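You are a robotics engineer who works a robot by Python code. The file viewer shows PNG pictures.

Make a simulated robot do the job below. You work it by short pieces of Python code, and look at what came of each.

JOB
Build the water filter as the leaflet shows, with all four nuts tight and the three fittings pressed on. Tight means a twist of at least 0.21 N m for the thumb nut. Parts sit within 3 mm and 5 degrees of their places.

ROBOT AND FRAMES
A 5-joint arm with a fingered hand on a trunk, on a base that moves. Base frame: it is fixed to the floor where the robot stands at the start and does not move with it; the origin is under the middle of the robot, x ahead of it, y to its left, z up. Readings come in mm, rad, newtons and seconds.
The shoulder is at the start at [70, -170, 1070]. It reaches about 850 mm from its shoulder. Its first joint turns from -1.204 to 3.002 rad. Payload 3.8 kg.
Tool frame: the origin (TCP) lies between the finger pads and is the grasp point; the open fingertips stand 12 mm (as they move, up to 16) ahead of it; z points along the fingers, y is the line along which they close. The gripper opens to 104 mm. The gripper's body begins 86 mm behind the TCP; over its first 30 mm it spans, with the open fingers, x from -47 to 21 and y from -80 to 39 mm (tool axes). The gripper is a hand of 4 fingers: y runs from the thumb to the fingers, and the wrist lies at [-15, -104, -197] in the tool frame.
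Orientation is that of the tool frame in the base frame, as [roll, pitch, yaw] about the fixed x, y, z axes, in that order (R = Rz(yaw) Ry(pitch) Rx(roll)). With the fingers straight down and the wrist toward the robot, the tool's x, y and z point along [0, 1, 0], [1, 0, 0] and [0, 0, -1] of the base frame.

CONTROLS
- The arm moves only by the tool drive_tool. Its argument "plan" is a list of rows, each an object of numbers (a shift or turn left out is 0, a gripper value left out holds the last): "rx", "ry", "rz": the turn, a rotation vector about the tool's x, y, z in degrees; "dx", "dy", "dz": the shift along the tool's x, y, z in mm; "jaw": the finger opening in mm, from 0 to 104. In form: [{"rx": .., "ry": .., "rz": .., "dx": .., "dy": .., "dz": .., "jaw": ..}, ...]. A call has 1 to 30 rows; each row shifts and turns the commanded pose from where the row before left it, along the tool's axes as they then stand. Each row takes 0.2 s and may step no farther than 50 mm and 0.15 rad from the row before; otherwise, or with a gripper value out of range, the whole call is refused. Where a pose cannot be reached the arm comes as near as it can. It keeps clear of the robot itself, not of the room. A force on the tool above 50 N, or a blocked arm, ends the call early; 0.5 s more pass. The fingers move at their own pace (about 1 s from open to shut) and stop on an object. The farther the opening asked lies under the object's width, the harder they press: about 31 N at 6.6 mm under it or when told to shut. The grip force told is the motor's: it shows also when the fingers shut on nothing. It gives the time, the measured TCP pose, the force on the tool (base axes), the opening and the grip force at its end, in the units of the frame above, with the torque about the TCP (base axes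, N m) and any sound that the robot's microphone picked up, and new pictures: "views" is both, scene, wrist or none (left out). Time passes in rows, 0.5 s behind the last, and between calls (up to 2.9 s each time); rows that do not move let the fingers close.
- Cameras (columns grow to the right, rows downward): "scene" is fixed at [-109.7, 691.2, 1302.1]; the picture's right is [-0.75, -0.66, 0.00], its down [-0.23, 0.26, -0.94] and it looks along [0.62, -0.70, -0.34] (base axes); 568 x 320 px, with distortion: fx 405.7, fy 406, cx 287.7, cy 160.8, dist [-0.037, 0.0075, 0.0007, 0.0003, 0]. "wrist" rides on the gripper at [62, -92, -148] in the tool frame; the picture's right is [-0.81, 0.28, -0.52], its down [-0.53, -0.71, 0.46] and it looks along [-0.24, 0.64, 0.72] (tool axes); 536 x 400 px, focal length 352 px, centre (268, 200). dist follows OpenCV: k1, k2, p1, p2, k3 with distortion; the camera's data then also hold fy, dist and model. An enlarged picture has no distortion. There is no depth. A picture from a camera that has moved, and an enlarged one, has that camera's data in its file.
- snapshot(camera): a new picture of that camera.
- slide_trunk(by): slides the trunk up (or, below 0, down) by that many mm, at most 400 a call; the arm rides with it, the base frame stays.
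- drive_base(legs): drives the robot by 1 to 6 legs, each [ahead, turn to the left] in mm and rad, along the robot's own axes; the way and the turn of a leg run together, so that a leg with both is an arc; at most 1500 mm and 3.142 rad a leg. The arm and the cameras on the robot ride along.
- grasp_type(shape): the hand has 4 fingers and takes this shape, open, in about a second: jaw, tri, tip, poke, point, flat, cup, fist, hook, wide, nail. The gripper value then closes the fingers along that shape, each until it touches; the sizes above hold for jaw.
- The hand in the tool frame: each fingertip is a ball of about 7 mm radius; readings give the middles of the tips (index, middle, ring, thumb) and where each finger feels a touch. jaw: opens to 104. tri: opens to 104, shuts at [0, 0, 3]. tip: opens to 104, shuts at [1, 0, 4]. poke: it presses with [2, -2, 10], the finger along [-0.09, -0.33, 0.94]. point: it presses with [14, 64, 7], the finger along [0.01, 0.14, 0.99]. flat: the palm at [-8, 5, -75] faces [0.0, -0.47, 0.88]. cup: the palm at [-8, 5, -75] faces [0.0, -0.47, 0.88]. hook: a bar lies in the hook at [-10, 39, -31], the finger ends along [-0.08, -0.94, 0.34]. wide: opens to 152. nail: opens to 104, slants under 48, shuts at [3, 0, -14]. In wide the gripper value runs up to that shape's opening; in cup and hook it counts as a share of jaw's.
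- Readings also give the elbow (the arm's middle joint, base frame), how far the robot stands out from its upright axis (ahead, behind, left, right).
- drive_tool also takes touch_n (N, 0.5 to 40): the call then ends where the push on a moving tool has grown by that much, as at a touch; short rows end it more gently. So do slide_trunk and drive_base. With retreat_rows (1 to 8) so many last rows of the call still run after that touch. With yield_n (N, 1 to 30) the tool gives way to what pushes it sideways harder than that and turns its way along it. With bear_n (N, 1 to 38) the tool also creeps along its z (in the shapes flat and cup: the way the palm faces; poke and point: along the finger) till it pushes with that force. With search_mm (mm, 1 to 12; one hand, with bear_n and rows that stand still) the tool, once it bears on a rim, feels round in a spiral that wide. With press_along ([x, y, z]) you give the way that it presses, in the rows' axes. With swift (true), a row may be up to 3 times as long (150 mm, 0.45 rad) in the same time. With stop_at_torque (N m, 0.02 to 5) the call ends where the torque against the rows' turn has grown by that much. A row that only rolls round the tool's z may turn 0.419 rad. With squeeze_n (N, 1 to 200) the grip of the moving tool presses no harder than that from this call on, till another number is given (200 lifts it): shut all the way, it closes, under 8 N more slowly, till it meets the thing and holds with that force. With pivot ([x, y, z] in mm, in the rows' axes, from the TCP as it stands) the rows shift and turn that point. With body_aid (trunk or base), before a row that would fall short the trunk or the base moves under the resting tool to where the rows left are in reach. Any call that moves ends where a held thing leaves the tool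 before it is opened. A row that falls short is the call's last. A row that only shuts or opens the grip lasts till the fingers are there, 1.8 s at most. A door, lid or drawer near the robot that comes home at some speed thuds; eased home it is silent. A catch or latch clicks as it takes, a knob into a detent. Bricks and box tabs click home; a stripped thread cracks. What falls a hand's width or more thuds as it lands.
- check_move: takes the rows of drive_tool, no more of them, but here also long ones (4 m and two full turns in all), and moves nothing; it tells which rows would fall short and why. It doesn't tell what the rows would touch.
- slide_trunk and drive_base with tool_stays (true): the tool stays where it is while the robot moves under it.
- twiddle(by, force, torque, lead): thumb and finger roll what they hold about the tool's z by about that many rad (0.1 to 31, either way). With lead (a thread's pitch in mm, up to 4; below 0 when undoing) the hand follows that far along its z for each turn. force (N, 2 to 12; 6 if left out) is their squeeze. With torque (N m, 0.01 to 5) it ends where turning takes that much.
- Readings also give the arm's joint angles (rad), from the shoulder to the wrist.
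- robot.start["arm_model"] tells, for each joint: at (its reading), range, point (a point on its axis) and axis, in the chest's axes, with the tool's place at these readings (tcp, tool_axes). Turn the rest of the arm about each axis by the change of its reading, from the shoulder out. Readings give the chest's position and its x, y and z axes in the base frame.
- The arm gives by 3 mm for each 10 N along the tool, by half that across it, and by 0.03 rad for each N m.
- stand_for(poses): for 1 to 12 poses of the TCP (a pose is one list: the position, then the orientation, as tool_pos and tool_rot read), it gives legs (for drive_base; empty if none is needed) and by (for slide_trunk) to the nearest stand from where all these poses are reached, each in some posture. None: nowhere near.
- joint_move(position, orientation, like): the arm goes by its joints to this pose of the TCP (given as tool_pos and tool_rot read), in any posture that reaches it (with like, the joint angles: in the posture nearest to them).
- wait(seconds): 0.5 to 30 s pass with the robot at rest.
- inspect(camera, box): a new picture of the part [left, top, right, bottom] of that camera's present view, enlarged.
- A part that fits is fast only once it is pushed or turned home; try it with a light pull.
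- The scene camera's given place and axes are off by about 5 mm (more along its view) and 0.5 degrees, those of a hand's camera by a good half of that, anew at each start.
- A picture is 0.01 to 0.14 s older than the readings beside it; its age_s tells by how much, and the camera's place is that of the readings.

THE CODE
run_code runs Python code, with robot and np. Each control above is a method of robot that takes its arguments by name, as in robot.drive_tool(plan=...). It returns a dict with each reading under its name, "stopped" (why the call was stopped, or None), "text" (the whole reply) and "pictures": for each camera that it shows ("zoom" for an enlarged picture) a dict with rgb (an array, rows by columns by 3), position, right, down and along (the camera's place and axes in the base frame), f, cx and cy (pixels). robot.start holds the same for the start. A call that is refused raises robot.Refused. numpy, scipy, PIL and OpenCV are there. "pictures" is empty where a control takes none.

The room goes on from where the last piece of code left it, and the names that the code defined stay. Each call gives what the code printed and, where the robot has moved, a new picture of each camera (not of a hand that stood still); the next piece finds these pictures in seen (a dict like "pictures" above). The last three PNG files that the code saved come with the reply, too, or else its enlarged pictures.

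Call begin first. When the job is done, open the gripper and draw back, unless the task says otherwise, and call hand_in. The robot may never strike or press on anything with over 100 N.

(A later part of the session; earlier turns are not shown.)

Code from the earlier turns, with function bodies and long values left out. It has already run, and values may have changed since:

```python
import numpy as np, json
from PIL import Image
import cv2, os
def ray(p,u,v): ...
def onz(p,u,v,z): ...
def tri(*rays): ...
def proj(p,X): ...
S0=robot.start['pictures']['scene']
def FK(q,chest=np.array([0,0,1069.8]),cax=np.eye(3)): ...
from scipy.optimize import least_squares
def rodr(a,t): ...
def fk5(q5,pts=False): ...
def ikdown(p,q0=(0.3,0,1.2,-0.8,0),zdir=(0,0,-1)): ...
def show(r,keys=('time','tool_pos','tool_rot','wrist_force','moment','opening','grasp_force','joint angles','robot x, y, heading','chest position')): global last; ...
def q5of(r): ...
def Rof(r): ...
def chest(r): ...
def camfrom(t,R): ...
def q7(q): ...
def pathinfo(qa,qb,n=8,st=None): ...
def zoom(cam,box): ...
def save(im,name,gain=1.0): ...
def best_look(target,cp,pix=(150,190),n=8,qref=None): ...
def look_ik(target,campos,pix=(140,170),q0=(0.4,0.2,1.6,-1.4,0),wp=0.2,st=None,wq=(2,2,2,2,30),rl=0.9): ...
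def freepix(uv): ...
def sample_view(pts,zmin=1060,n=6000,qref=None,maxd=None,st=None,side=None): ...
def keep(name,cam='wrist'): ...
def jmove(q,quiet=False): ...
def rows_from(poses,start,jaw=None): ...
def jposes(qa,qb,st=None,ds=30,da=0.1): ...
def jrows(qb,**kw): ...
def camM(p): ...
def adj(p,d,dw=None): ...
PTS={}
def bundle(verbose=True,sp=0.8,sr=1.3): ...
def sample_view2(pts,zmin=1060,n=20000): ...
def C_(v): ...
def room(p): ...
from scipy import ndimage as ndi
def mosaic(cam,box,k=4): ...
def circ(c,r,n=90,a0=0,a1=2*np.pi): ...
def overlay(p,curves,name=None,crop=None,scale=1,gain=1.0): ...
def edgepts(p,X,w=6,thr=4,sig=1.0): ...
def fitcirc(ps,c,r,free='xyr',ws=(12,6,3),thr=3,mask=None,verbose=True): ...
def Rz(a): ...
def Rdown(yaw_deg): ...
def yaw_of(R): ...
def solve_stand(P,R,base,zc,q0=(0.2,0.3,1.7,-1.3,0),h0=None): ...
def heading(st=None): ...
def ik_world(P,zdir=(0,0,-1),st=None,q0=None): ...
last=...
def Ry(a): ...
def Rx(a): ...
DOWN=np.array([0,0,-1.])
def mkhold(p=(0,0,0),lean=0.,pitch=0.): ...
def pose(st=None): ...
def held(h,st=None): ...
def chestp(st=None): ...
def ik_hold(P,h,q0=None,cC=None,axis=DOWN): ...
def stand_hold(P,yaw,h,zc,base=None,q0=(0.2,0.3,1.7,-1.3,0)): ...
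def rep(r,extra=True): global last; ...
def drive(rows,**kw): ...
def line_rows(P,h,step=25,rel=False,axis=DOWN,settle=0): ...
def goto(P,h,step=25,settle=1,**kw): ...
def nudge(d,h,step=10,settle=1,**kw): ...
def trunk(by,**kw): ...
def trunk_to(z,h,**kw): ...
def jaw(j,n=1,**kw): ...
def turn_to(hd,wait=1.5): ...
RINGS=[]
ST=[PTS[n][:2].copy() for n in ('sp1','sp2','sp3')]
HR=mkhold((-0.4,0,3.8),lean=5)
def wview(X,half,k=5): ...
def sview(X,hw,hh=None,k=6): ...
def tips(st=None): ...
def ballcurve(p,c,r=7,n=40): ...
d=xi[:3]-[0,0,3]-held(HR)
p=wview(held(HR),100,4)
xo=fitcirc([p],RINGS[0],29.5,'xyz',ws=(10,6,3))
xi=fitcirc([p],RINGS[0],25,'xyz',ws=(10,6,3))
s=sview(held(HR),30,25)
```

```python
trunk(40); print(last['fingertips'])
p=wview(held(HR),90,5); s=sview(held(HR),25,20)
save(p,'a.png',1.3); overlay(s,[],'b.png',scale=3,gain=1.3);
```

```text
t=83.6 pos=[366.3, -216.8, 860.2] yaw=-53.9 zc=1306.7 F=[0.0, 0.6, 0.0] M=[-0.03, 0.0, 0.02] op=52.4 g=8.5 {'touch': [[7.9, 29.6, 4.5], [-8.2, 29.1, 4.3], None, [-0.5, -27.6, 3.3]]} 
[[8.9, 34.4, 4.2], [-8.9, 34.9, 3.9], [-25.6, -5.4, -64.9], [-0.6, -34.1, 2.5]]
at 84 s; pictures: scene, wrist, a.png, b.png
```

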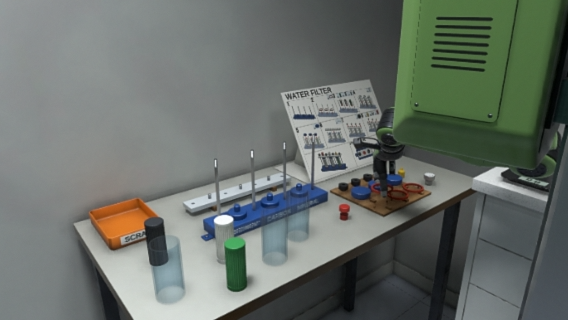

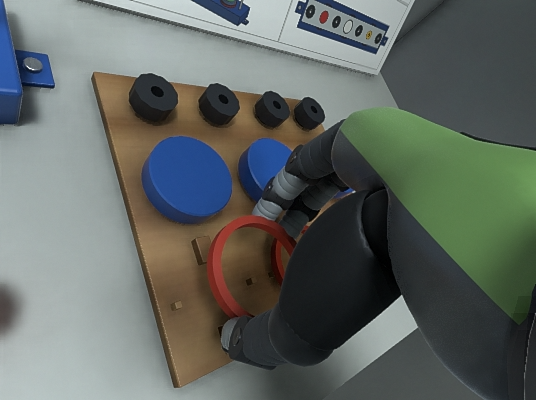

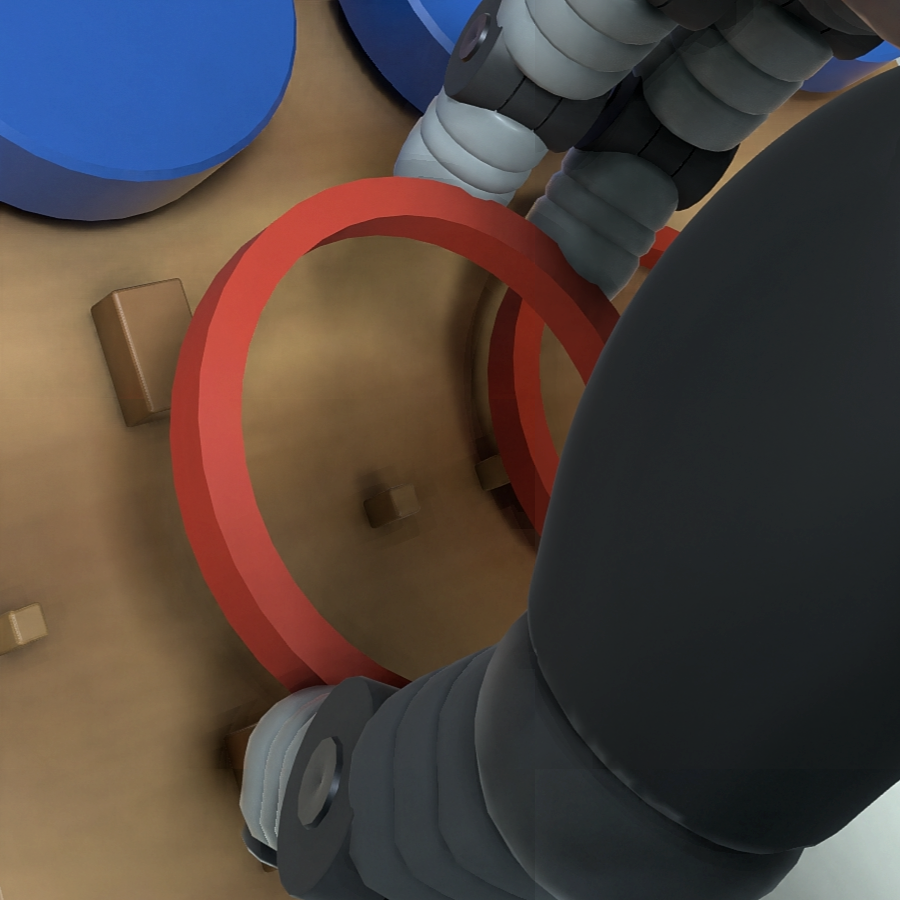

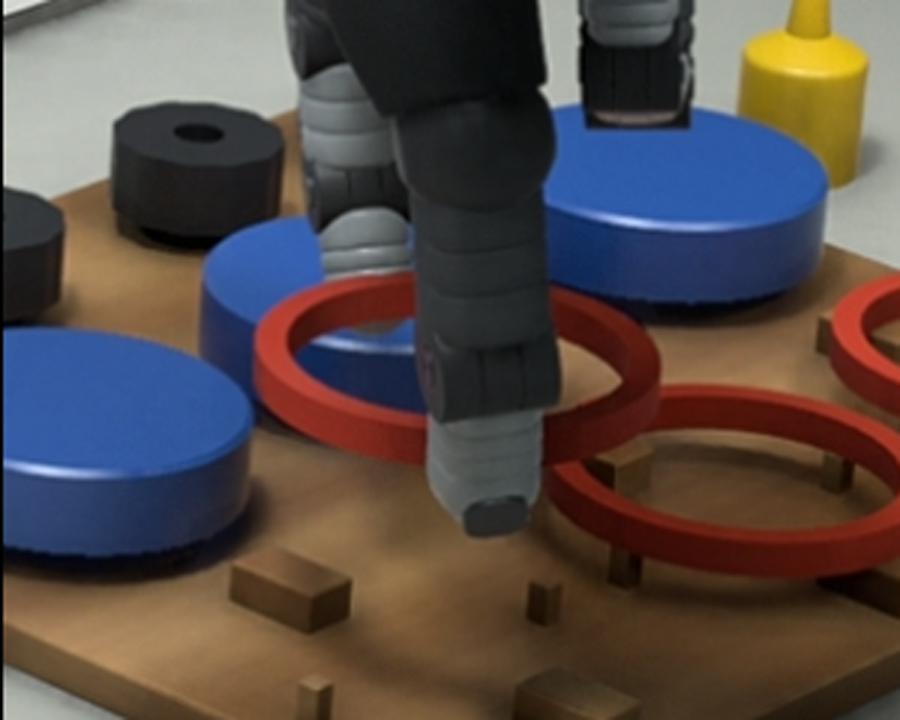

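```python
def frame(ax):
    ax=ax/np.linalg.norm(ax); e1=np.cross([0,1.,0],ax); e1/=np.linalg.norm(e1); return e1,np.cross(ax,e1),ax
def body_pts(x,model,campos,n=120):
    """x: cx,cy,cz,tilt x,tilt y (axis up = (tx,ty,1)); model items: (kind,z,r[,z2]); gives points, tangents, visible"""
    e1,e2,ax=frame(np.array([x[3],x[4],1.])); out=[]
    th=np.linspace(0,2*np.pi,n,endpoint=False); Nn=np.outer(np.cos(th),e1)+np.outer(np.sin(th),e2); Tt=np.cross(ax,Nn)
    for m in model:
        kind,z,r=m[:3]; c=x[:3]+z*ax
        if kind=='side':
            d=campos-c; d-=ax*(d@ax); D=np.linalg.norm(d); d/=D; al=np.arccos(r/D); w=np.cross(ax,d)
            for sg in (1,-1):
                nn=np.cos(al)*d+sg*np.sin(al)*w; zz=np.linspace(0,m[3]-z,n//4)
                out.append((c+r*nn+np.outer(zz,ax),np.tile(ax,(len(zz),1)),np.ones(len(zz),bool)))
            continue
        X=c+r*Nn; V=campos-X; V/=np.linalg.norm(V,axis=1)[:,None]; f=(V*Nn).sum(1)
        vis={'all':np.ones(n,bool),'near':f>0.08,'far':f<-0.08}[kind]
        out.append((X,Tt,vis))
    return [np.concatenate(a) for a in zip(*out)]
def measure(p,X,T,w,thr,col=None,sig=1.0):
    if '_g' not in p or p.get('_sig')!=sig: p['_g']=ndi.gaussian_filter(p['rgb'].astype(np.float32),(sig,sig,0)); p['_sig']=sig
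    uv=proj(p,X); t=proj(p,X+0.1*T)-uv; t/=np.linalg.norm(t,axis=1)[:,None]; N=np.c_[t[:,1],-t[:,0]]
    s=np.arange(-w,w+.01,.25); I=0
    for o in (-1.5,0,1.5):
        Q=uv[:,None,:]+s[None,:,None]*N[:,None,:]+o*t[:,None,:]
        I=I+np.stack([ndi.map_coordinates(p['_g'][...,k],[Q[...,1],Q[...,0]],order=1,mode='nearest') for k in range(3)],-1)/3
    G=np.linalg.norm(np.gradient(I,.25,axis=1),axis=2)
    pk=np.zeros_like(G,bool); pk[:,1:-1]=(G[:,1:-1]>=G[:,:-2])&(G[:,1:-1]>G[:,2:])&(G[:,1:-1]>thr)
    sc=np.where(pk,np.minimum(G,4*thr)*np.exp(-(s/w)**2*1.5)[None,:],0)
    j=sc.argmax(1); ok=sc.max(1)>0
    H,Wd=p['rgb'].shape[:2]; ok&=(uv[:,0]>w+3)&(uv[:,0]<Wd-w-3)&(uv[:,1]>w+3)&(uv[:,1]<H-w-3)
    q=uv+s[j][:,None]*N
    if col is not None:
        g=[np.stack([ndi.map_coordinates(p['_g'][...,k],[(q+o*N)[:,1],(q+o*N)[:,0]],order=1,mode='nearest') for k in range(3)],-1) for o in (-3,3)]
        ok&=col(g[0])|col(g[1])
    if 'mask' in p: ok&=~p['mask'][np.clip(q[:,1].astype(int),0,H-1),np.clip(q[:,0].astype(int),0,Wd-1)]
    return q,N,ok
RED=lambda c:(c[:,0]>1.75*c[:,1])&(c[:,0]>40)
BLUE=lambda c:(c[:,2]>1.55*c[:,0])&(c[:,2]>35)
def fitbody(ps,x0,model,free=(0,1,2,3,4),ws=(20,12,6,3,2),thr=2,col=None,wt=None,verbose=True,shift=False,prior=None):
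    """ps[0] leads; with shift, each further view gets its own pixel offset (prior 2 px)"""
    x=np.r_[np.array(x0,float),np.zeros(5)][:5]; free=list(free); sh=np.zeros((len(ps),2)); xs=x.copy()
    for w in ws:
        E=[]
        for i,p in enumerate(ps):
            X,T,vis=body_pts(x,model,p['position']); pp=dict(p); pp['cx']=p['cx']+sh[i,0]; pp['cy']=p['cy']+sh[i,1]
            ww=max(2.5,w*(p['f']/np.linalg.norm(x[:3]-p['position']))/(ps[0]['f']/np.linalg.norm(x[:3]-ps[0]['position'])))
            q,N,ok=measure(pp,X,T,ww,thr,col); p['_g']=pp['_g'];p['_sig']=pp['_sig']; E.append((q,N,ok&vis))
        def f(y):
            z=x.copy(); z[free]=y[:len(free)]; S=np.vstack([[0,0],y[len(free):].reshape(-1,2)]) if shift else np.zeros((len(ps),2))
            r=[((proj(p,body_pts(z,model,p['position'])[0])+S[i]-q)*N).sum(1)[ok] for i,(p,(q,N,ok)) in enumerate(zip(ps,E))]
            r.append(S.ravel()/3)
            if prior is not None: r.append((z-xs)/np.array(prior))
            return np.concatenate(r)
        y0=np.r_[x[free],sh[1:].ravel()] if shift else x[free]
        s=least_squares(f,y0,loss='cauchy',f_scale=max(w/4,.7),x_scale='jac'); x[free]=s.x[:len(free)]
        if shift: sh[1:]=s.x[len(free):].reshape(-1,2)
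    if verbose:
        sd=np.sqrt(np.diag(np.linalg.pinv(s.jac.T@s.jac)))[:len(free)]
        print('fit',x[:3].round(2),'tilt deg',np.degrees(x[3:]).round(2),'inl',(abs(s.fun)<1.2).sum(),'/',len(s.fun),'sd',sd.round(3),'shift',sh[1:].round(1).tolist() if shift else '')
    return x
def bodycurves(x,model,p):
    X,T,vis=body_pts(np.r_[x,0,0][:5],model,p['position']); return [X[vis]]
def hold_from(x,st=None):
    t,R=pose(st); ax=np.array([x[3],x[4],1.]); ax/=np.linalg.norm(ax)
    h=dict(p=R.T@(x[:3]-t),v=R.T@(-ax)); print('hold p',h['p'].round(2),'lean',np.degrees(np.arcsin(h['v'][0])).round(2),'pitch',np.degrees(np.arcsin(h['v'][1])).round(2)); return h
MRING=[('all',3,29.5),('all',3,25),('near',-3,29.5),('far',-3,25)]
x=fitbody([p,s],held(HR)+[0,0,1.5],MRING,col=RED,shift=True)
H1=hold_from(x)
overlay(p,bodycurves(x,MRING,p),'a.png',gain=1.3); overlay(s,bodycurves(x,MRING,s),'b.png',scale=3,gain=1.3);
```

```text
fit [ 366.97 -218.54  857.95] tilt deg [1.16 0.93] inl 456 / 461 sd [0.029 0.146 0.202 0.002 0.002] shift [[-0.8, 2.4]]
hold p [-0.29  1.81  2.28] lean 3.5 pitch 0.16
at 84 s; pictures: a.png, b.png
```

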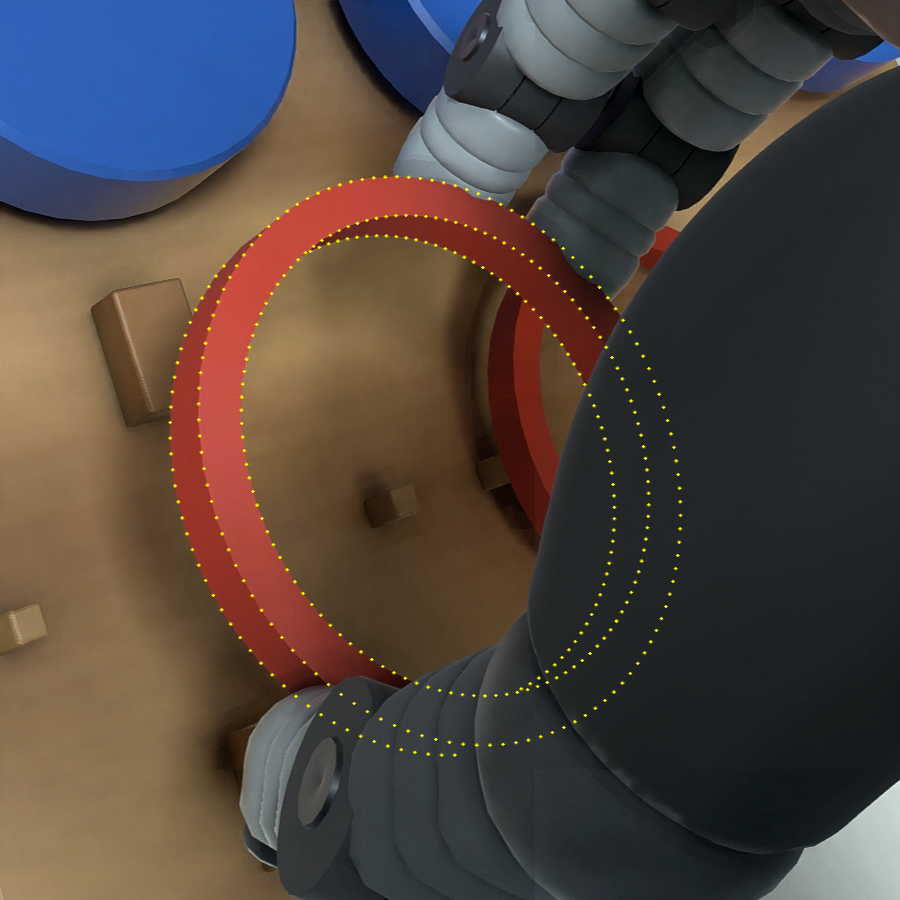

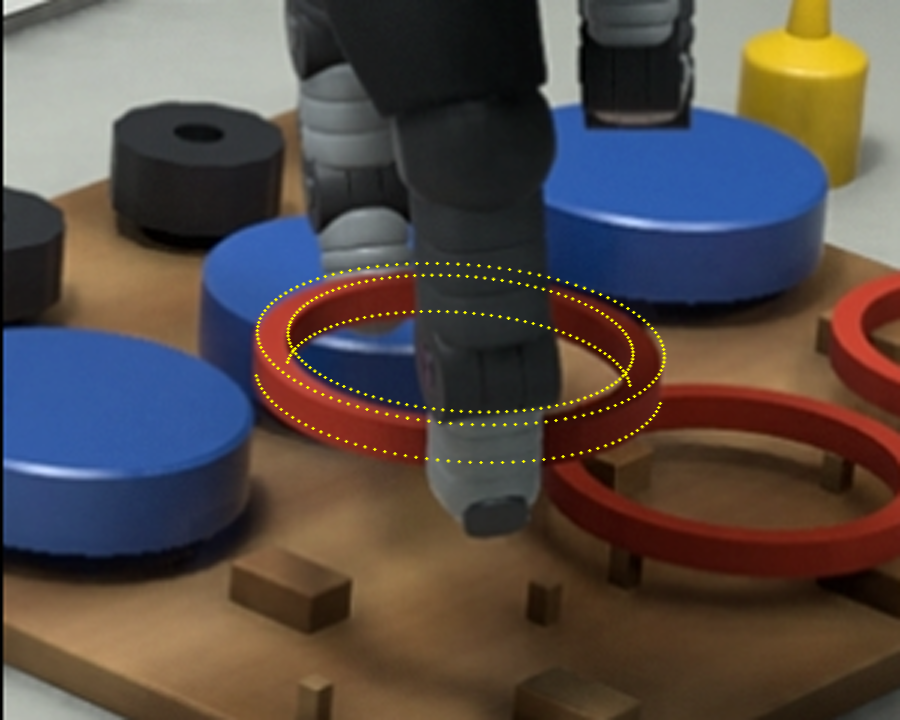

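```python
trunk(1478-last['chest position'][2])
hd,q,e=stand_hold([*ST[0],1030],-9,H1,1478); print(hd,q,e)
turn_to(hd)
goto([*ST[0],1030],H1)
print(last['elbow'])
```

```text
t=86.1 pos=[366.6, -216.1, 1030.5] yaw=-53.8 zc=1475.3 F=[0.9, 0.3, 0.0] M=[0.01, -0.01, -0.01] op=52.4 g=8.1 {'touch': [[8.0, 28.4, 4.0], [-7.5, 28.7, 4.0], None, [1.1, -28.1, 3.5]]} 
34.5683402717205 [-0.043  0.521  1.919 -1.468  0.873] 2.399982093059857e-05
t=90.0 pos=[517.8, 48.6, 1030.7] yaw=-20.6 zc=1476.4 F=[-0.8, 0.0, -0.6] M=[-0.01, -0.01, 0.04] op=52.3 g=8.1 {'mean force': [0.01, 0.23, -0.01], 'touch': [[7.6, 29.0, 4.3], [-9.4, 30.4, 4.6], None, [-1.1, -27.7, 2.7]]} 
  base [1.5, 169.2, 0.602] heading 34.7
t=91.4 pos=[577.1, 111.1, 1033.2] yaw=-9.7 zc=1476.4 F=[-0.1, -0.1, -0.3] M=[0.0, 0.0, 0.01] op=52.3 g=7.9 {'touch': [[7.4, 29.4, 4.0], [-8.1, 28.9, 4.2], None, [0.2, -28.3, 3.3]]} 
[266.6, -62.0, 1182.8]
at 91 s; pictures: scene, wrist
```

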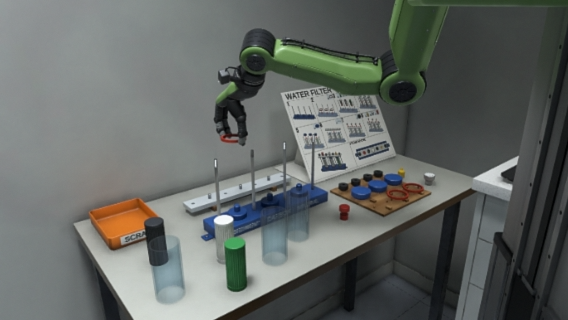

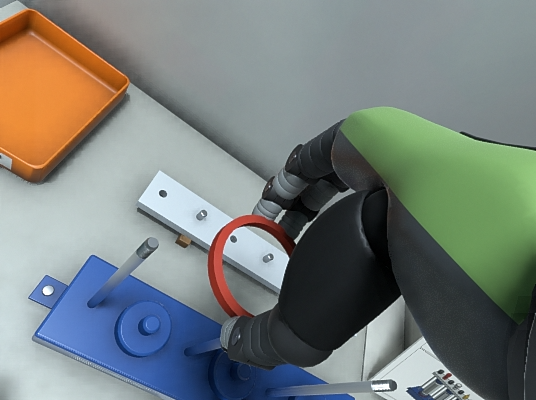

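```python
nudge([*(ST[0]-held(H1)[:2]),0],H1)
trunk_to(890,H1,touch_n=4)
p=wview((held(H1)+[*ST[0],845])/2,110,4); s=sview([*ST[0],920],50,70)
save(p,'a.png',1.2); overlay(s,[],'b.png',scale=1.3,gain=1.2);
```

```text
t=91.9 pos=[578.5, 110.7, 1034.3] yaw=-9.6 zc=1476.4 F=[-0.2, -0.9, -0.1] M=[-0.01, -0.01, -0.01] op=52.3 g=8.2 {'touch': [[7.5, 29.0, 4.2], [-7.2, 29.0, 3.4], None, [0.0, -27.8, 2.7]]} 
t=101.3 pos=[578.0, 110.2, 890.8] yaw=-9.7 zc=1336.1 F=[-0.2, 1.1, 0.0] M=[-0.01, 0.01, 0.01] op=52.2 g=7.9 {'touch': [[7.9, 28.7, 4.6], [-7.4, 28.7, 4.7], None, [-0.1, -28.6, 3.0]]}
at 101 s; pictures: scene, wrist, a.png, b.png
```

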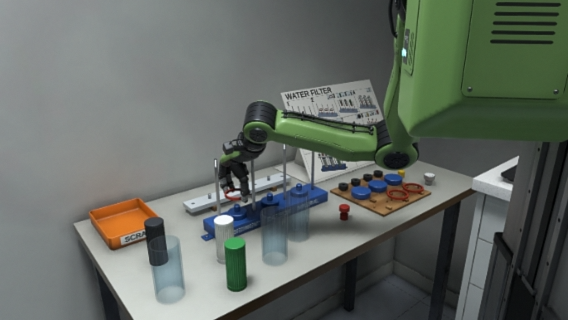

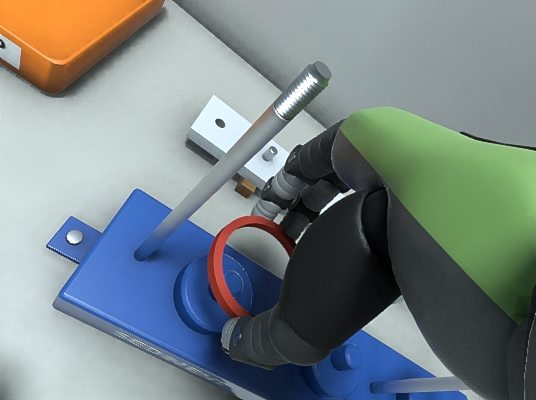

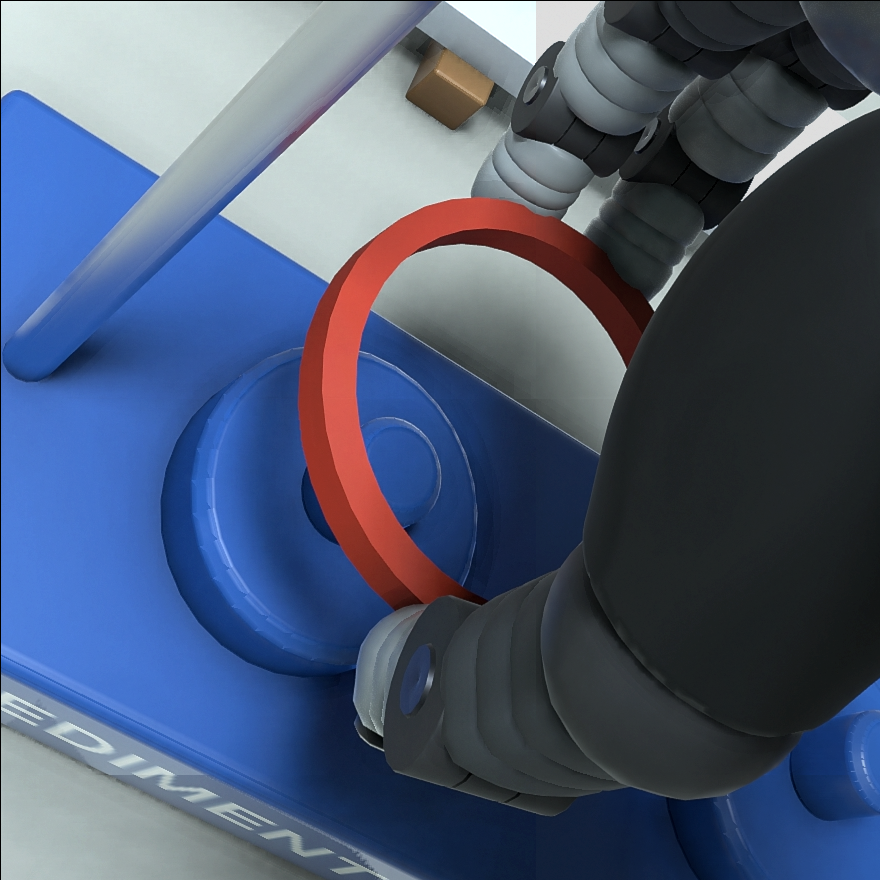

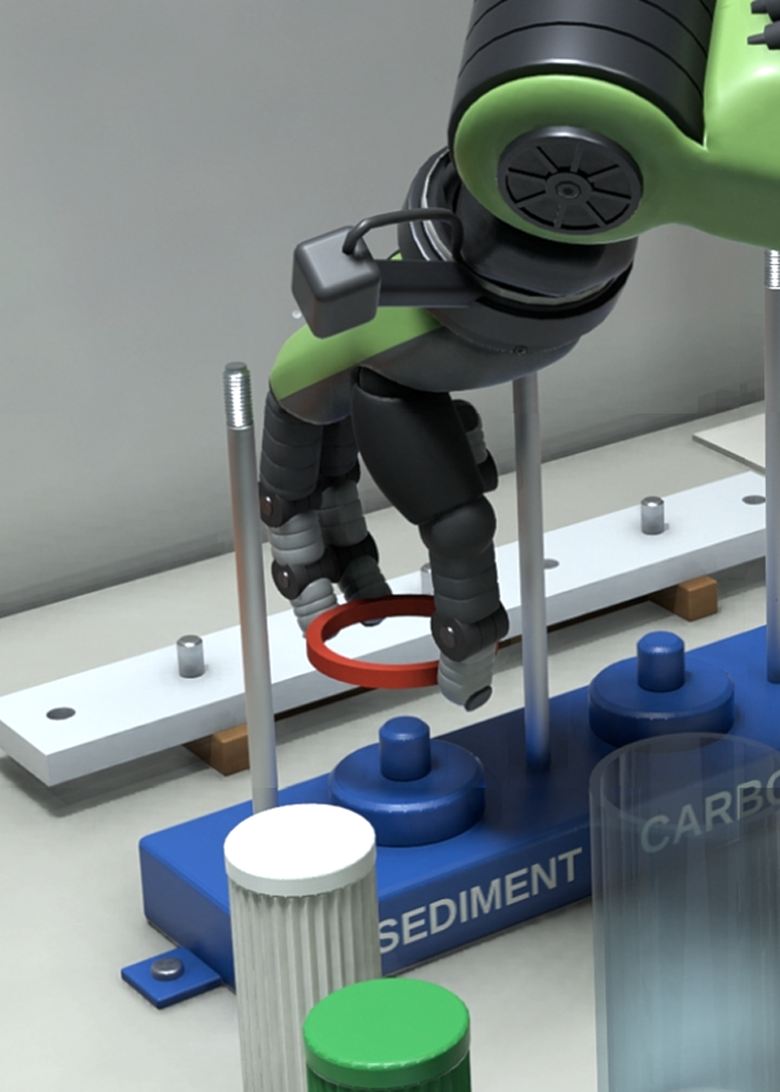

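```python
names=['rod1','sp1','rod2','sp2','rod3','sp3','rod4']; ss=np.arange(150,-151,-50.)
XY=np.array([PTS[n][:2] for n in names]); co=np.polyfit(ss,XY,1); print(co,np.linalg.norm(co[0]),(XY-np.c_[ss,np.ones(7)]@co).round(2).tolist())
FD=co[0]/np.linalg.norm(co[0]); FC=co[1]; FN=np.array([FD[1],-FD[0]]); FYAW=np.degrees(np.arctan2(FN[1],FN[0])); print(FC,FYAW)
ST=[FC+s_*FD for s_ in (100,0,-100)]; RODS=[FC+s_*FD for s_ in (150,50,-50,-150)]
F1,F2,SF,K0,M1,L1=[C_(v) for v in ('F1z','F2z','Sf','K0z','M1z','L1z')]
# sizes
def fit_r(ps,c,mk,r0,**kw):
    best=[]
    for r in r0:
        sc=0
        for p in ps:
            X,T,vis=body_pts(np.r_[c,0,0],mk(r),p['position']); q,N,ok=measure(p,X,T,6,2)
            d=((proj(p,X)-q)*N).sum(1)[ok&vis]; sc+=np.exp(-d**2/2).sum()
        best.append(round(sc))
    return list(zip(np.round(r0,2).tolist(),best))
print('rod',fit_r([F1,F2,K0,M1,L1],[*RODS[2],0],lambda r:[('side',870,r,965)],np.arange(3.4,4.7,.1)))
for z in (829,830,831,832):
    print('boss',z,fit_r([F1,F2,K0,M1,SF],[*ST[1],0],lambda r:[('near',z,r)],np.arange(23.6,25.1,.2)))
```

```text
[[  0.156   0.987]
 [564.613  11.4  ]] 0.9996436343711402 [[0.03, -0.16], [-0.08, 0.17], [0.22, -0.01], [-0.27, -0.05], [0.06, 0.05], [-0.0, 0.23], [0.03, -0.22]]
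[564.613  11.4  ] -8.956098582420807
rod [(3.4, 58), (3.5, 80), (3.6, 106), (3.7, 134), (3.8, 156), (3.9, 167), (4.0, 165), (4.1, 147), (4.2, 115), (4.3, 80), (4.4, 49), (4.5, 28), (4.6, 20), (4.7, 22)]
boss 829 [(23.6, 145), (23.8, 161), (24.0, 149), (24.2, 109), (24.4, 67), (24.6, 39), (24.8, 27), (25.0, 26)]
boss 830 [(23.6, 48), (23.8, 81), (24.0, 122), (24.2, 147), (24.4, 143), (24.6, 114), (24.8, 79), (25.0, 60)]
boss 831 [(23.6, 31), (23.8, 32), (24.0, 51), (24.2, 78), (24.4, 104), (24.6, 117), (24.8, 104), (25.0, 82)]
boss 832 [(23.6, 60), (23.8, 46), (24.0, 47), (24.2, 45), (24.4, 59), (24.6, 76), (24.8, 90), (25.0, 97)]
at 101 s; pictures: none, as the robot has not moved
```

```python
def model_pts(items,campos):
    out=[body_pts(np.r_[c,0,0,0][:5],m,campos,n) for c,m,n in items]
    return [np.concatenate(a) for a in zip(*out)]
def localize(p,items,ws=(14,8,4,3),thr=2,sp=2.,sr=2.,verbose=True,centre=None):
    X,T,vis=model_pts(items,p['position']); d=np.zeros(6)
    keepm=vis&(((X-p['position'])@p['along'])>30); X=X[keepm];T=T[keepm]
    for w in ws:
        pp=adj(p,np.zeros(6),d); q,N,ok=measure(pp,X,T,w,thr); p['_g']=pp['_g'];p['_sig']=pp['_sig']
        f=lambda y: np.r_[((proj(adj(p,np.zeros(6),y),X)-q)*N).sum(1)[ok]/1.0,y[:3]/sp*2,y[3:]/sr*2]
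        s=least_squares(f,d,loss='cauchy',f_scale=max(w/4,.8),x_scale='jac'); d=s.x
    if verbose: print('loc',d.round(2),'inl',(abs(s.fun)<1.2).sum(),'/',len(s.fun),'sd',np.sqrt(np.diag(np.linalg.pinv(s.jac.T@s.jac))).round(2))
    q=adj(p,np.zeros(6),d); q['loc']=d; q['X']=X; return q
def filt_items(boss=(0,1,2),z0=836,z1=968):
    it=[(np.r_[r,0],[('side',z0,4,z1)],240) for r in RODS]
    it+=[(np.r_[ST[i],0],[('near',830,24.2),('side',832,24.2,841)],120) for i in boss]
    it+=[(np.r_[r,0],[('near',830,4)],24) for r in RODS]
    return it
def handmask(p,extra=0):
    """dark or green pixels of the hand, by its known outline"""
    poly=np.array([[536,140],[470,128],[385,100],[335,112],[300,140],[270,170],[250,205],[262,235],[290,250],[268,305],[215,322],[205,370],[250,400],[536,400]],float)
    k=p['f']/352.5; P=((poly-[268,200])*k+[p['cx'],p['cy']]).astype(np.int32)
    m=np.zeros(p['rgb'].shape[:2],np.uint8); cv2.fillPoly(m,[P],1); return m>0
def wfull(box=(40,40,460,400),k=4):
    return C_(mosaic('wrist',list(box),k))
def ring_look(h,i,name='a.png'):
    p=wfull(); 
    x=fitbody([p],held(h),MRING,col=RED,ws=(10,6,3,2)); hh=hold_from(x)
    pm=dict(p); pm['mask']=handmask(p)|ndi.binary_dilation(RED(p['rgb'].reshape(-1,3).astype(float)).reshape(p['rgb'].shape[:2]),iterations=5)
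    pl=localize(pm,filt_items()); pl.pop('mask')
    x2=fitbody([pl],x[:3]+pl['loc'][:3],MRING,col=RED,ws=(10,6,3,2))
    err=np.r_[ST[i]-x2[:2],x2[2]]; print('to station',err.round(2))
    im=overlay(pl,[pl['X']]+bodycurves(x2,MRING,pl),gain=1.2); Image.fromarray(im).resize((im.shape[1]*3//4,im.shape[0]*3//4),Image.LANCZOS).save(name)
    return hh,err
H1,err=ring_look(H1,0)
sl=localize(s,filt_items(),ws=(6,4,3)); xs=fitbody([sl],held(H1),MRING,col=RED,ws=(6,3,2),prior=[1,1,1,.02,.02]); print(ST[0]-xs[:2])
```

```text
fit [580.25 109.4  888.81] tilt deg [-0.01 -1.46] inl 191 / 193 sd [0.2   0.139 0.34  0.003 0.002] shift 
hold p [-0.29  2.35  2.  ] lean 4.88 pitch -0.09
loc [-3.07  0.45 -0.1  -3.39 -8.92  5.27] inl 179 / 211 sd [0.51 0.24 0.51 1.14 2.72 1.49]
fit [580.11 108.24 883.87] tilt deg [ 3.9  -4.42] inl 99 / 120 sd [0.367 0.259 0.608 0.005 0.004] shift 
to station [  0.08   1.94 883.87]
loc [ 0.35 -0.74  0.01  0.19 -0.17  0.32] inl 485 / 508 sd [0.89 0.46 0.72 0.57 0.67 0.78]
fit [580.13 108.93 888.83] tilt deg [-0.04 -1.37] inl 201 / 208 sd [0.83  0.667 0.49  0.003 0.003] shift 
[0.046 1.254]
at 101 s; pictures: a.png
```

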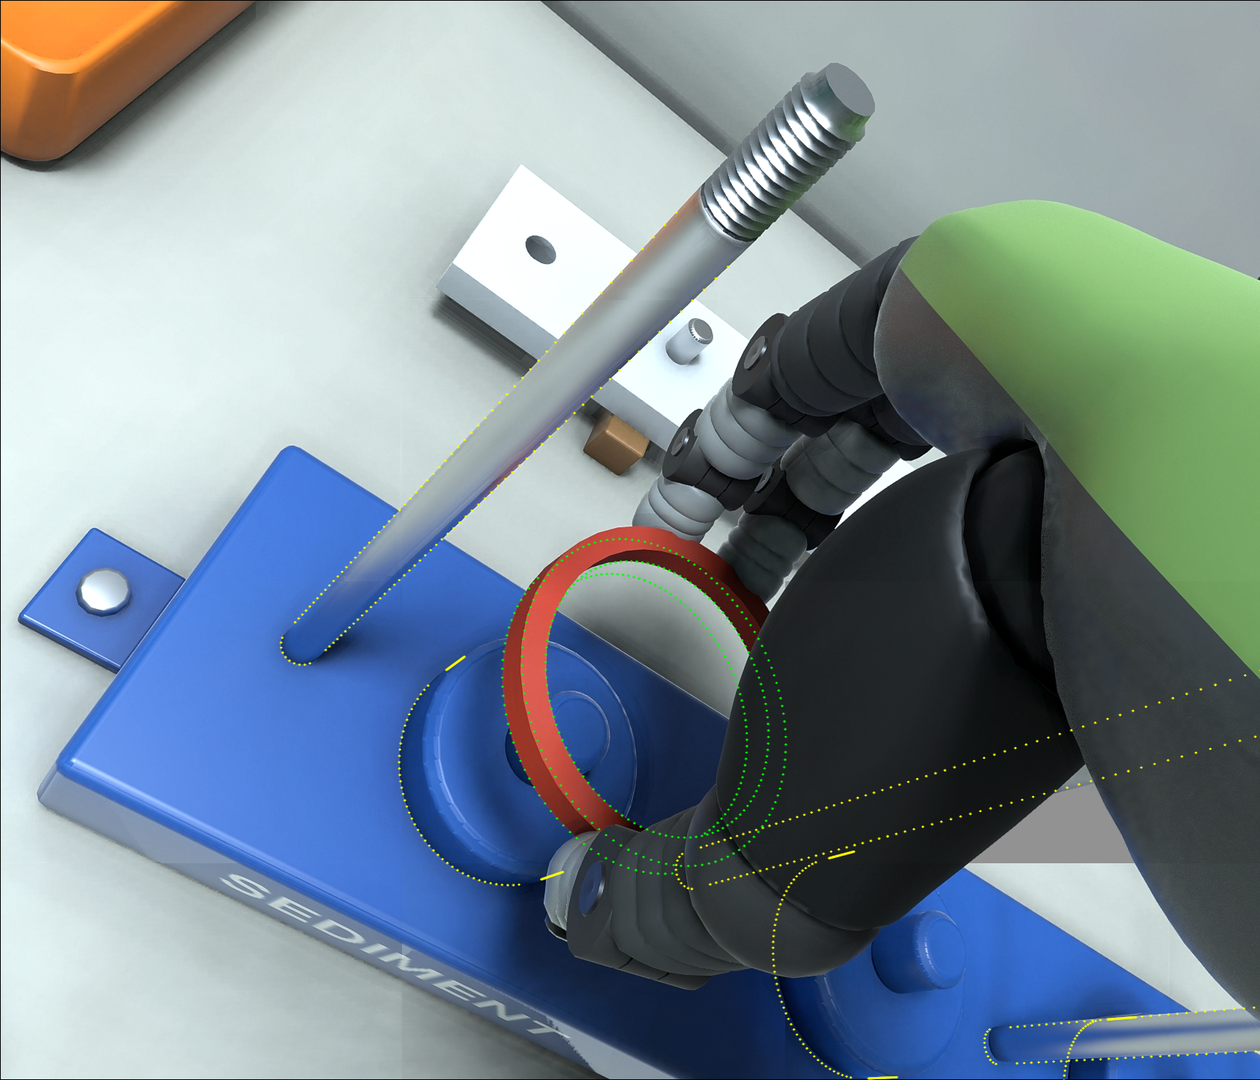

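```python
def handmask(p,grow=6):
    poly=np.array([[536,135],[470,120],[385,98],[335,108],[295,138],[265,168],[245,205],[255,240],[280,255],[255,290],[210,315],[195,375],[215,400],[330,400],[345,362],[405,300],[440,365],[480,400],[536,400]],float)
    k=p['f']/352.5; P=((poly-[268,200])*k+[p['cx'],p['cy']]).astype(np.int32)
    m=np.zeros(p['rgb'].shape[:2],np.uint8); cv2.fillPoly(m,[P],1); return m>0
def carry(x,p,pl):
    """pose x seen by camera p, as seen by the corrected camera pl"""
    D=camM(pl)@camM(p).T; c=pl['position']+D@(x[:3]-p['position']); a=D@np.array([x[3],x[4],1.]); return np.r_[c,a[:2]/a[2]]
def colmask(p,col,it=5): return ndi.binary_dilation(col(p['rgb'].reshape(-1,3).astype(float)).reshape(p['rgb'].shape[:2]),iterations=it)
def showimg(im,name,maxw=1100):
    im=Image.fromarray(im); s=min(1,maxw/max(im.size)); im.resize((int(im.size[0]*s),int(im.size[1]*s)),Image.LANCZOS).save(name)
def ring_look(h,i,name='a.png',p=None):
    p=p or wfull(); 
    x=fitbody([p],held(h),MRING,col=RED,ws=(10,6,3,2)); hh=hold_from(x)
    pm=dict(p); pm['mask']=handmask(p)|colmask(p,RED)
    pl=localize(pm,filt_items(),sr=1.5); pl.pop('mask')
    x2=carry(x,p,pl)
    err=np.r_[ST[i]-x2[:2],x2[2]]; print('to station',err.round(2),'tilt',np.degrees(x2[3:]).round(2))
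    showimg(overlay(pl,[pl['X']]+bodycurves(x2,MRING,pl),gain=1.2),name)
    return hh,err
H1,err=ring_look(H1,0)
```

```text
fit [580.25 109.4  888.81] tilt deg [-0.   -1.46] inl 191 / 193 sd [0.198 0.138 0.337 0.003 0.002] shift 
hold p [-0.29  2.36  2.01] lean 4.88 pitch -0.09
loc [-2.09  0.26  0.25 -1.67 -4.77  3.26] inl 269 / 314 sd [0.24 0.11 0.36 0.67 1.3  0.5 ]
to station [  1.04   0.51 889.57] tilt [-0.27 -1.36]
at 101 s; pictures: a.png
```

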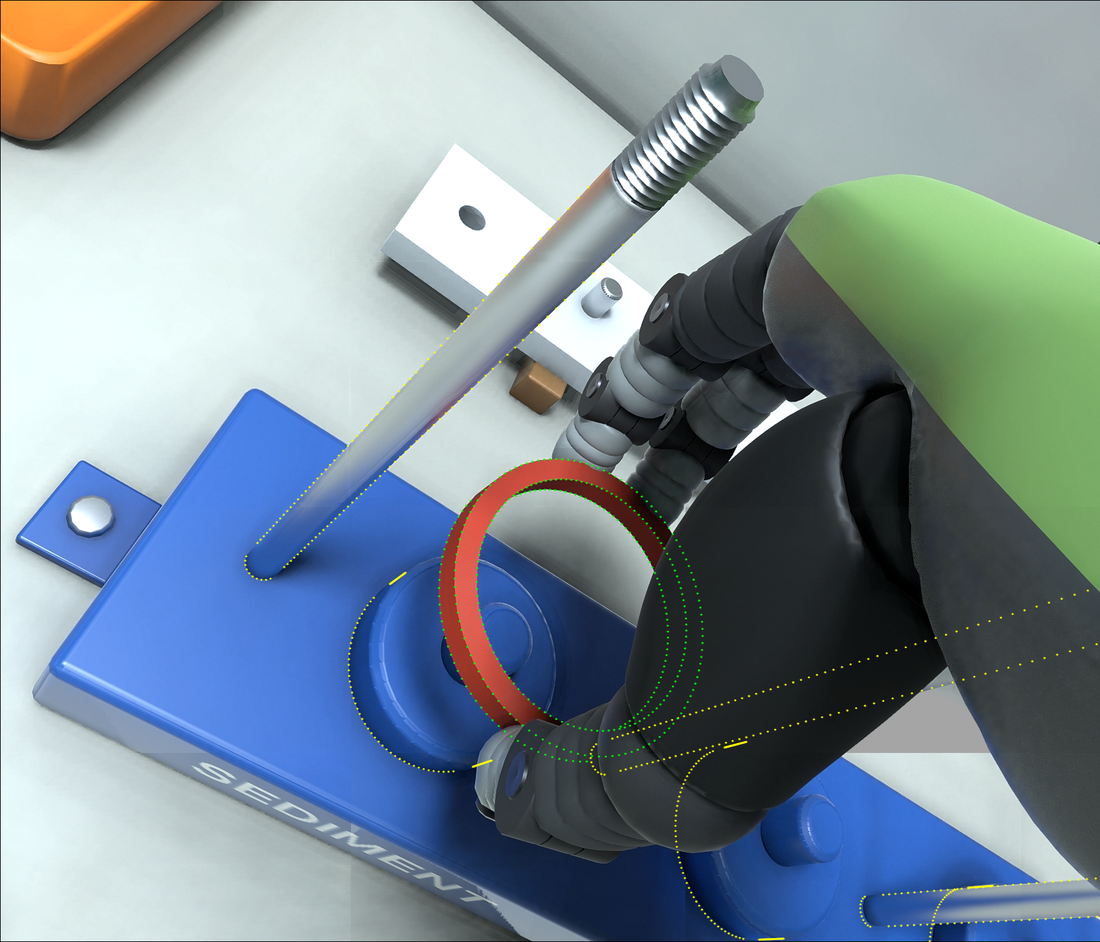

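```python
def nudge_level(d,h,settle=1,**kw):
    """shift the held point by d and set the held axis plumb, as a relative move"""
    t0,R0=pose(); A=t0+R0@h['p']; a0=R0@h['v']
    q,e,ts,Rs=ik_hold(A,h,axis=a0); n=max(1,int(np.ceil(np.linalg.norm(a0-DOWN)/0.03)),int(np.ceil(np.linalg.norm(d)/10))); poses=[]
    for s_ in np.linspace(0,1,n+1)[1:]:
        ax=a0+(DOWN-a0)*s_; ax/=np.linalg.norm(ax)
        q,e,t,R=ik_hold(A+np.array(d)*s_,h,q,axis=ax); assert e<.5; poses.append((t,R))
    return drive(rows_from(poses,(ts,Rs))+[{}]*settle,**kw)
nudge_level([0.5,0.7,0],H1,touch_n=4)
trunk(853-err[2],touch_n=4)
H1,err=ring_look(H1,0)
s=sview([*ST[0],850],35,25); overlay(s,[],'b.png',scale=2,gain=1.2);
```

```text
t=101.9 pos=[579.7, 111.1, 890.8] yaw=-6.5 zc=1336.1 F=[1.0, 0.7, 0.1] M=[0.03, 0.02, 0.02] op=52.2 g=8.0 {'touch': [[7.8, 29.1, 4.1], [-8.1, 29.1, 4.2], None, [0.2, -27.4, 3.1]]} 
t=104.6 pos=[578.8, 111.2, 856.0] yaw=-6.6 zc=1299.9 F=[0.5, -0.1, 1.0] M=[0.0, 0.04, -0.01] op=52.0 g=8.3 {'touch': [[8.1, 29.0, 4.3], [-6.9, 29.0, 4.4], None, [-0.3, -27.6, 2.9]]} 
fit [581.42 110.48 852.7 ] tilt deg [0.25 1.07] inl 147 / 147 sd [0.318 0.185 0.545 0.005 0.005] shift 
hold p [-0.13  2.67  3.33] lean 3.78 pitch -0.39
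loc [-3.74 -0.15  0.14 -1.39 -6.29 13.4 ] inl 175 / 204 sd [0.27 0.15 0.48 1.   2.48 0.71]
to station [  0.5   -1.07 853.49] tilt [-0.13  1.15]
at 105 s; pictures: scene, wrist, a.png, b.png
```

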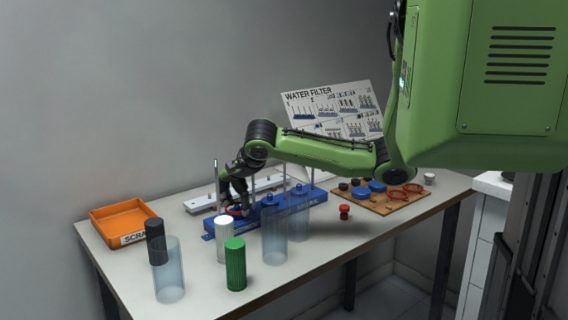

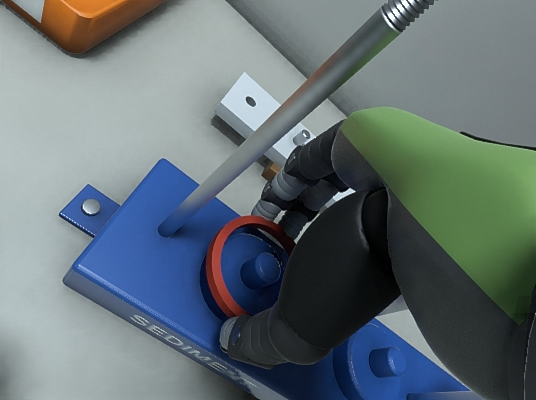

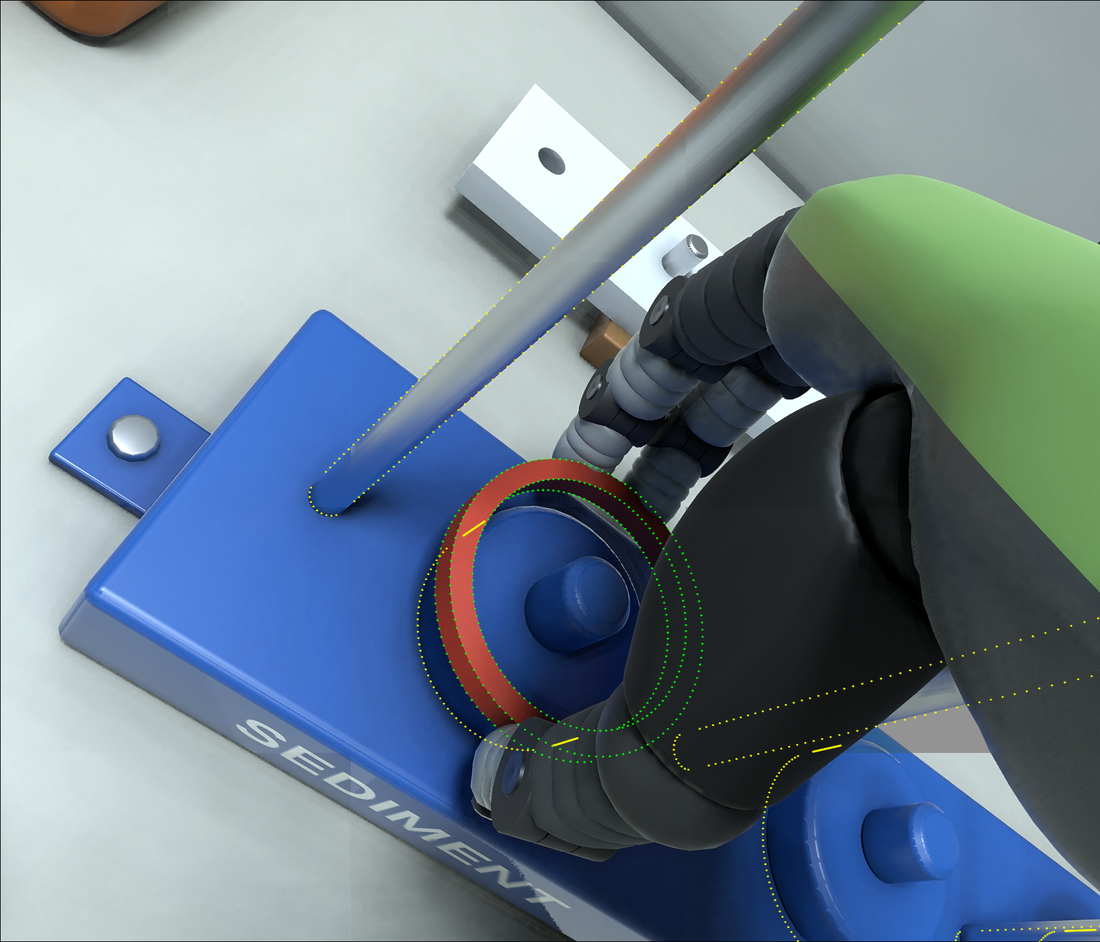

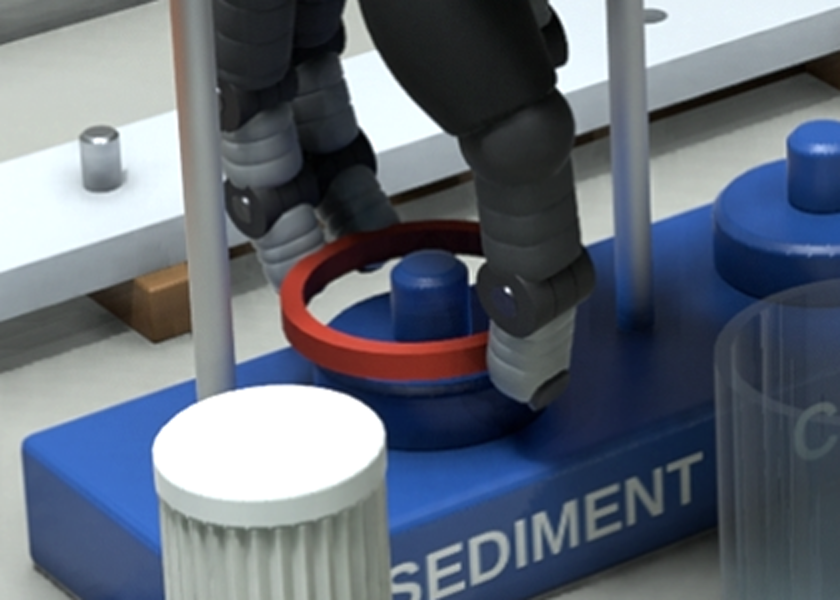

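```python
p=wfull((40,0,500,400))
x=fitbody([p],held(H1),MRING,col=RED,ws=(10,6,3,2)); hold_from(x)
pm=dict(p); pm['mask']=handmask(p)|colmask(p,RED)
def filt_items(boss=(0,1,2),z0=836,z1=968,spig=True):
    it=[(np.r_[r,0],[('side',z0,4,z1)],240) for r in RODS]
    it+=[(np.r_[ST[i],0],[('near',830,24.2),('side',832,24.2,841)],120) for i in boss]
    if spig: it+=[(np.r_[ST[i],0],[('near',844,8),('side',845,8,855)],48) for i in boss]
    it+=[(np.r_[r,0],[('near',830,4)],24) for r in RODS]
    return it
extra=[(np.r_[PTS[n]],[('all',0,4.5)],40) for n in ('h1','h2')]
pl=localize(pm,filt_items()+extra,sr=0.05); x2=carry(x,p,pl); print(ST[0]-x2[:2],x2[2])
showimg(overlay(pl,[pl['X']],gain=1.2),'a.png',1800)
sl=localize(s,filt_items(),ws=(6,4,3),sr=0.05); xs=fitbody([sl],held(H1),MRING,col=RED,ws=(6,3,2),prior=[1,1,1,.02,.02]); print(ST[0]-xs[:2])
overlay(sl,[sl['X']]+bodycurves(xs,MRING,sl),'b.png',scale=2.5,gain=1.2);
```

```text
fit [581.46 110.46 852.64] tilt deg [0.23 1.08] inl 148 / 148 sd [0.313 0.183 0.532 0.005 0.005] shift 
hold p [-0.15  2.71  3.4 ] lean 3.77 pitch -0.37
loc [-1.26  0.42 -0.38  0.   -0.    0.  ] inl 289 / 346 sd [0.02 0.02 0.05 0.03 0.03 0.02]
[-0.012 -0.691] 852.2574754091834
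loc [ 0.37 -0.4   0.3  -0.   -0.    0.  ] inl 326 / 365 sd [0.43 0.37 0.3  0.02 0.03 0.03]
fit [581.06 110.42 852.17] tilt deg [0.04 1.05] inl 156 / 160 sd [0.93  0.734 0.615 0.003 0.007] shift 
[-0.882 -0.239]
at 105 s; pictures: a.png, b.png
```

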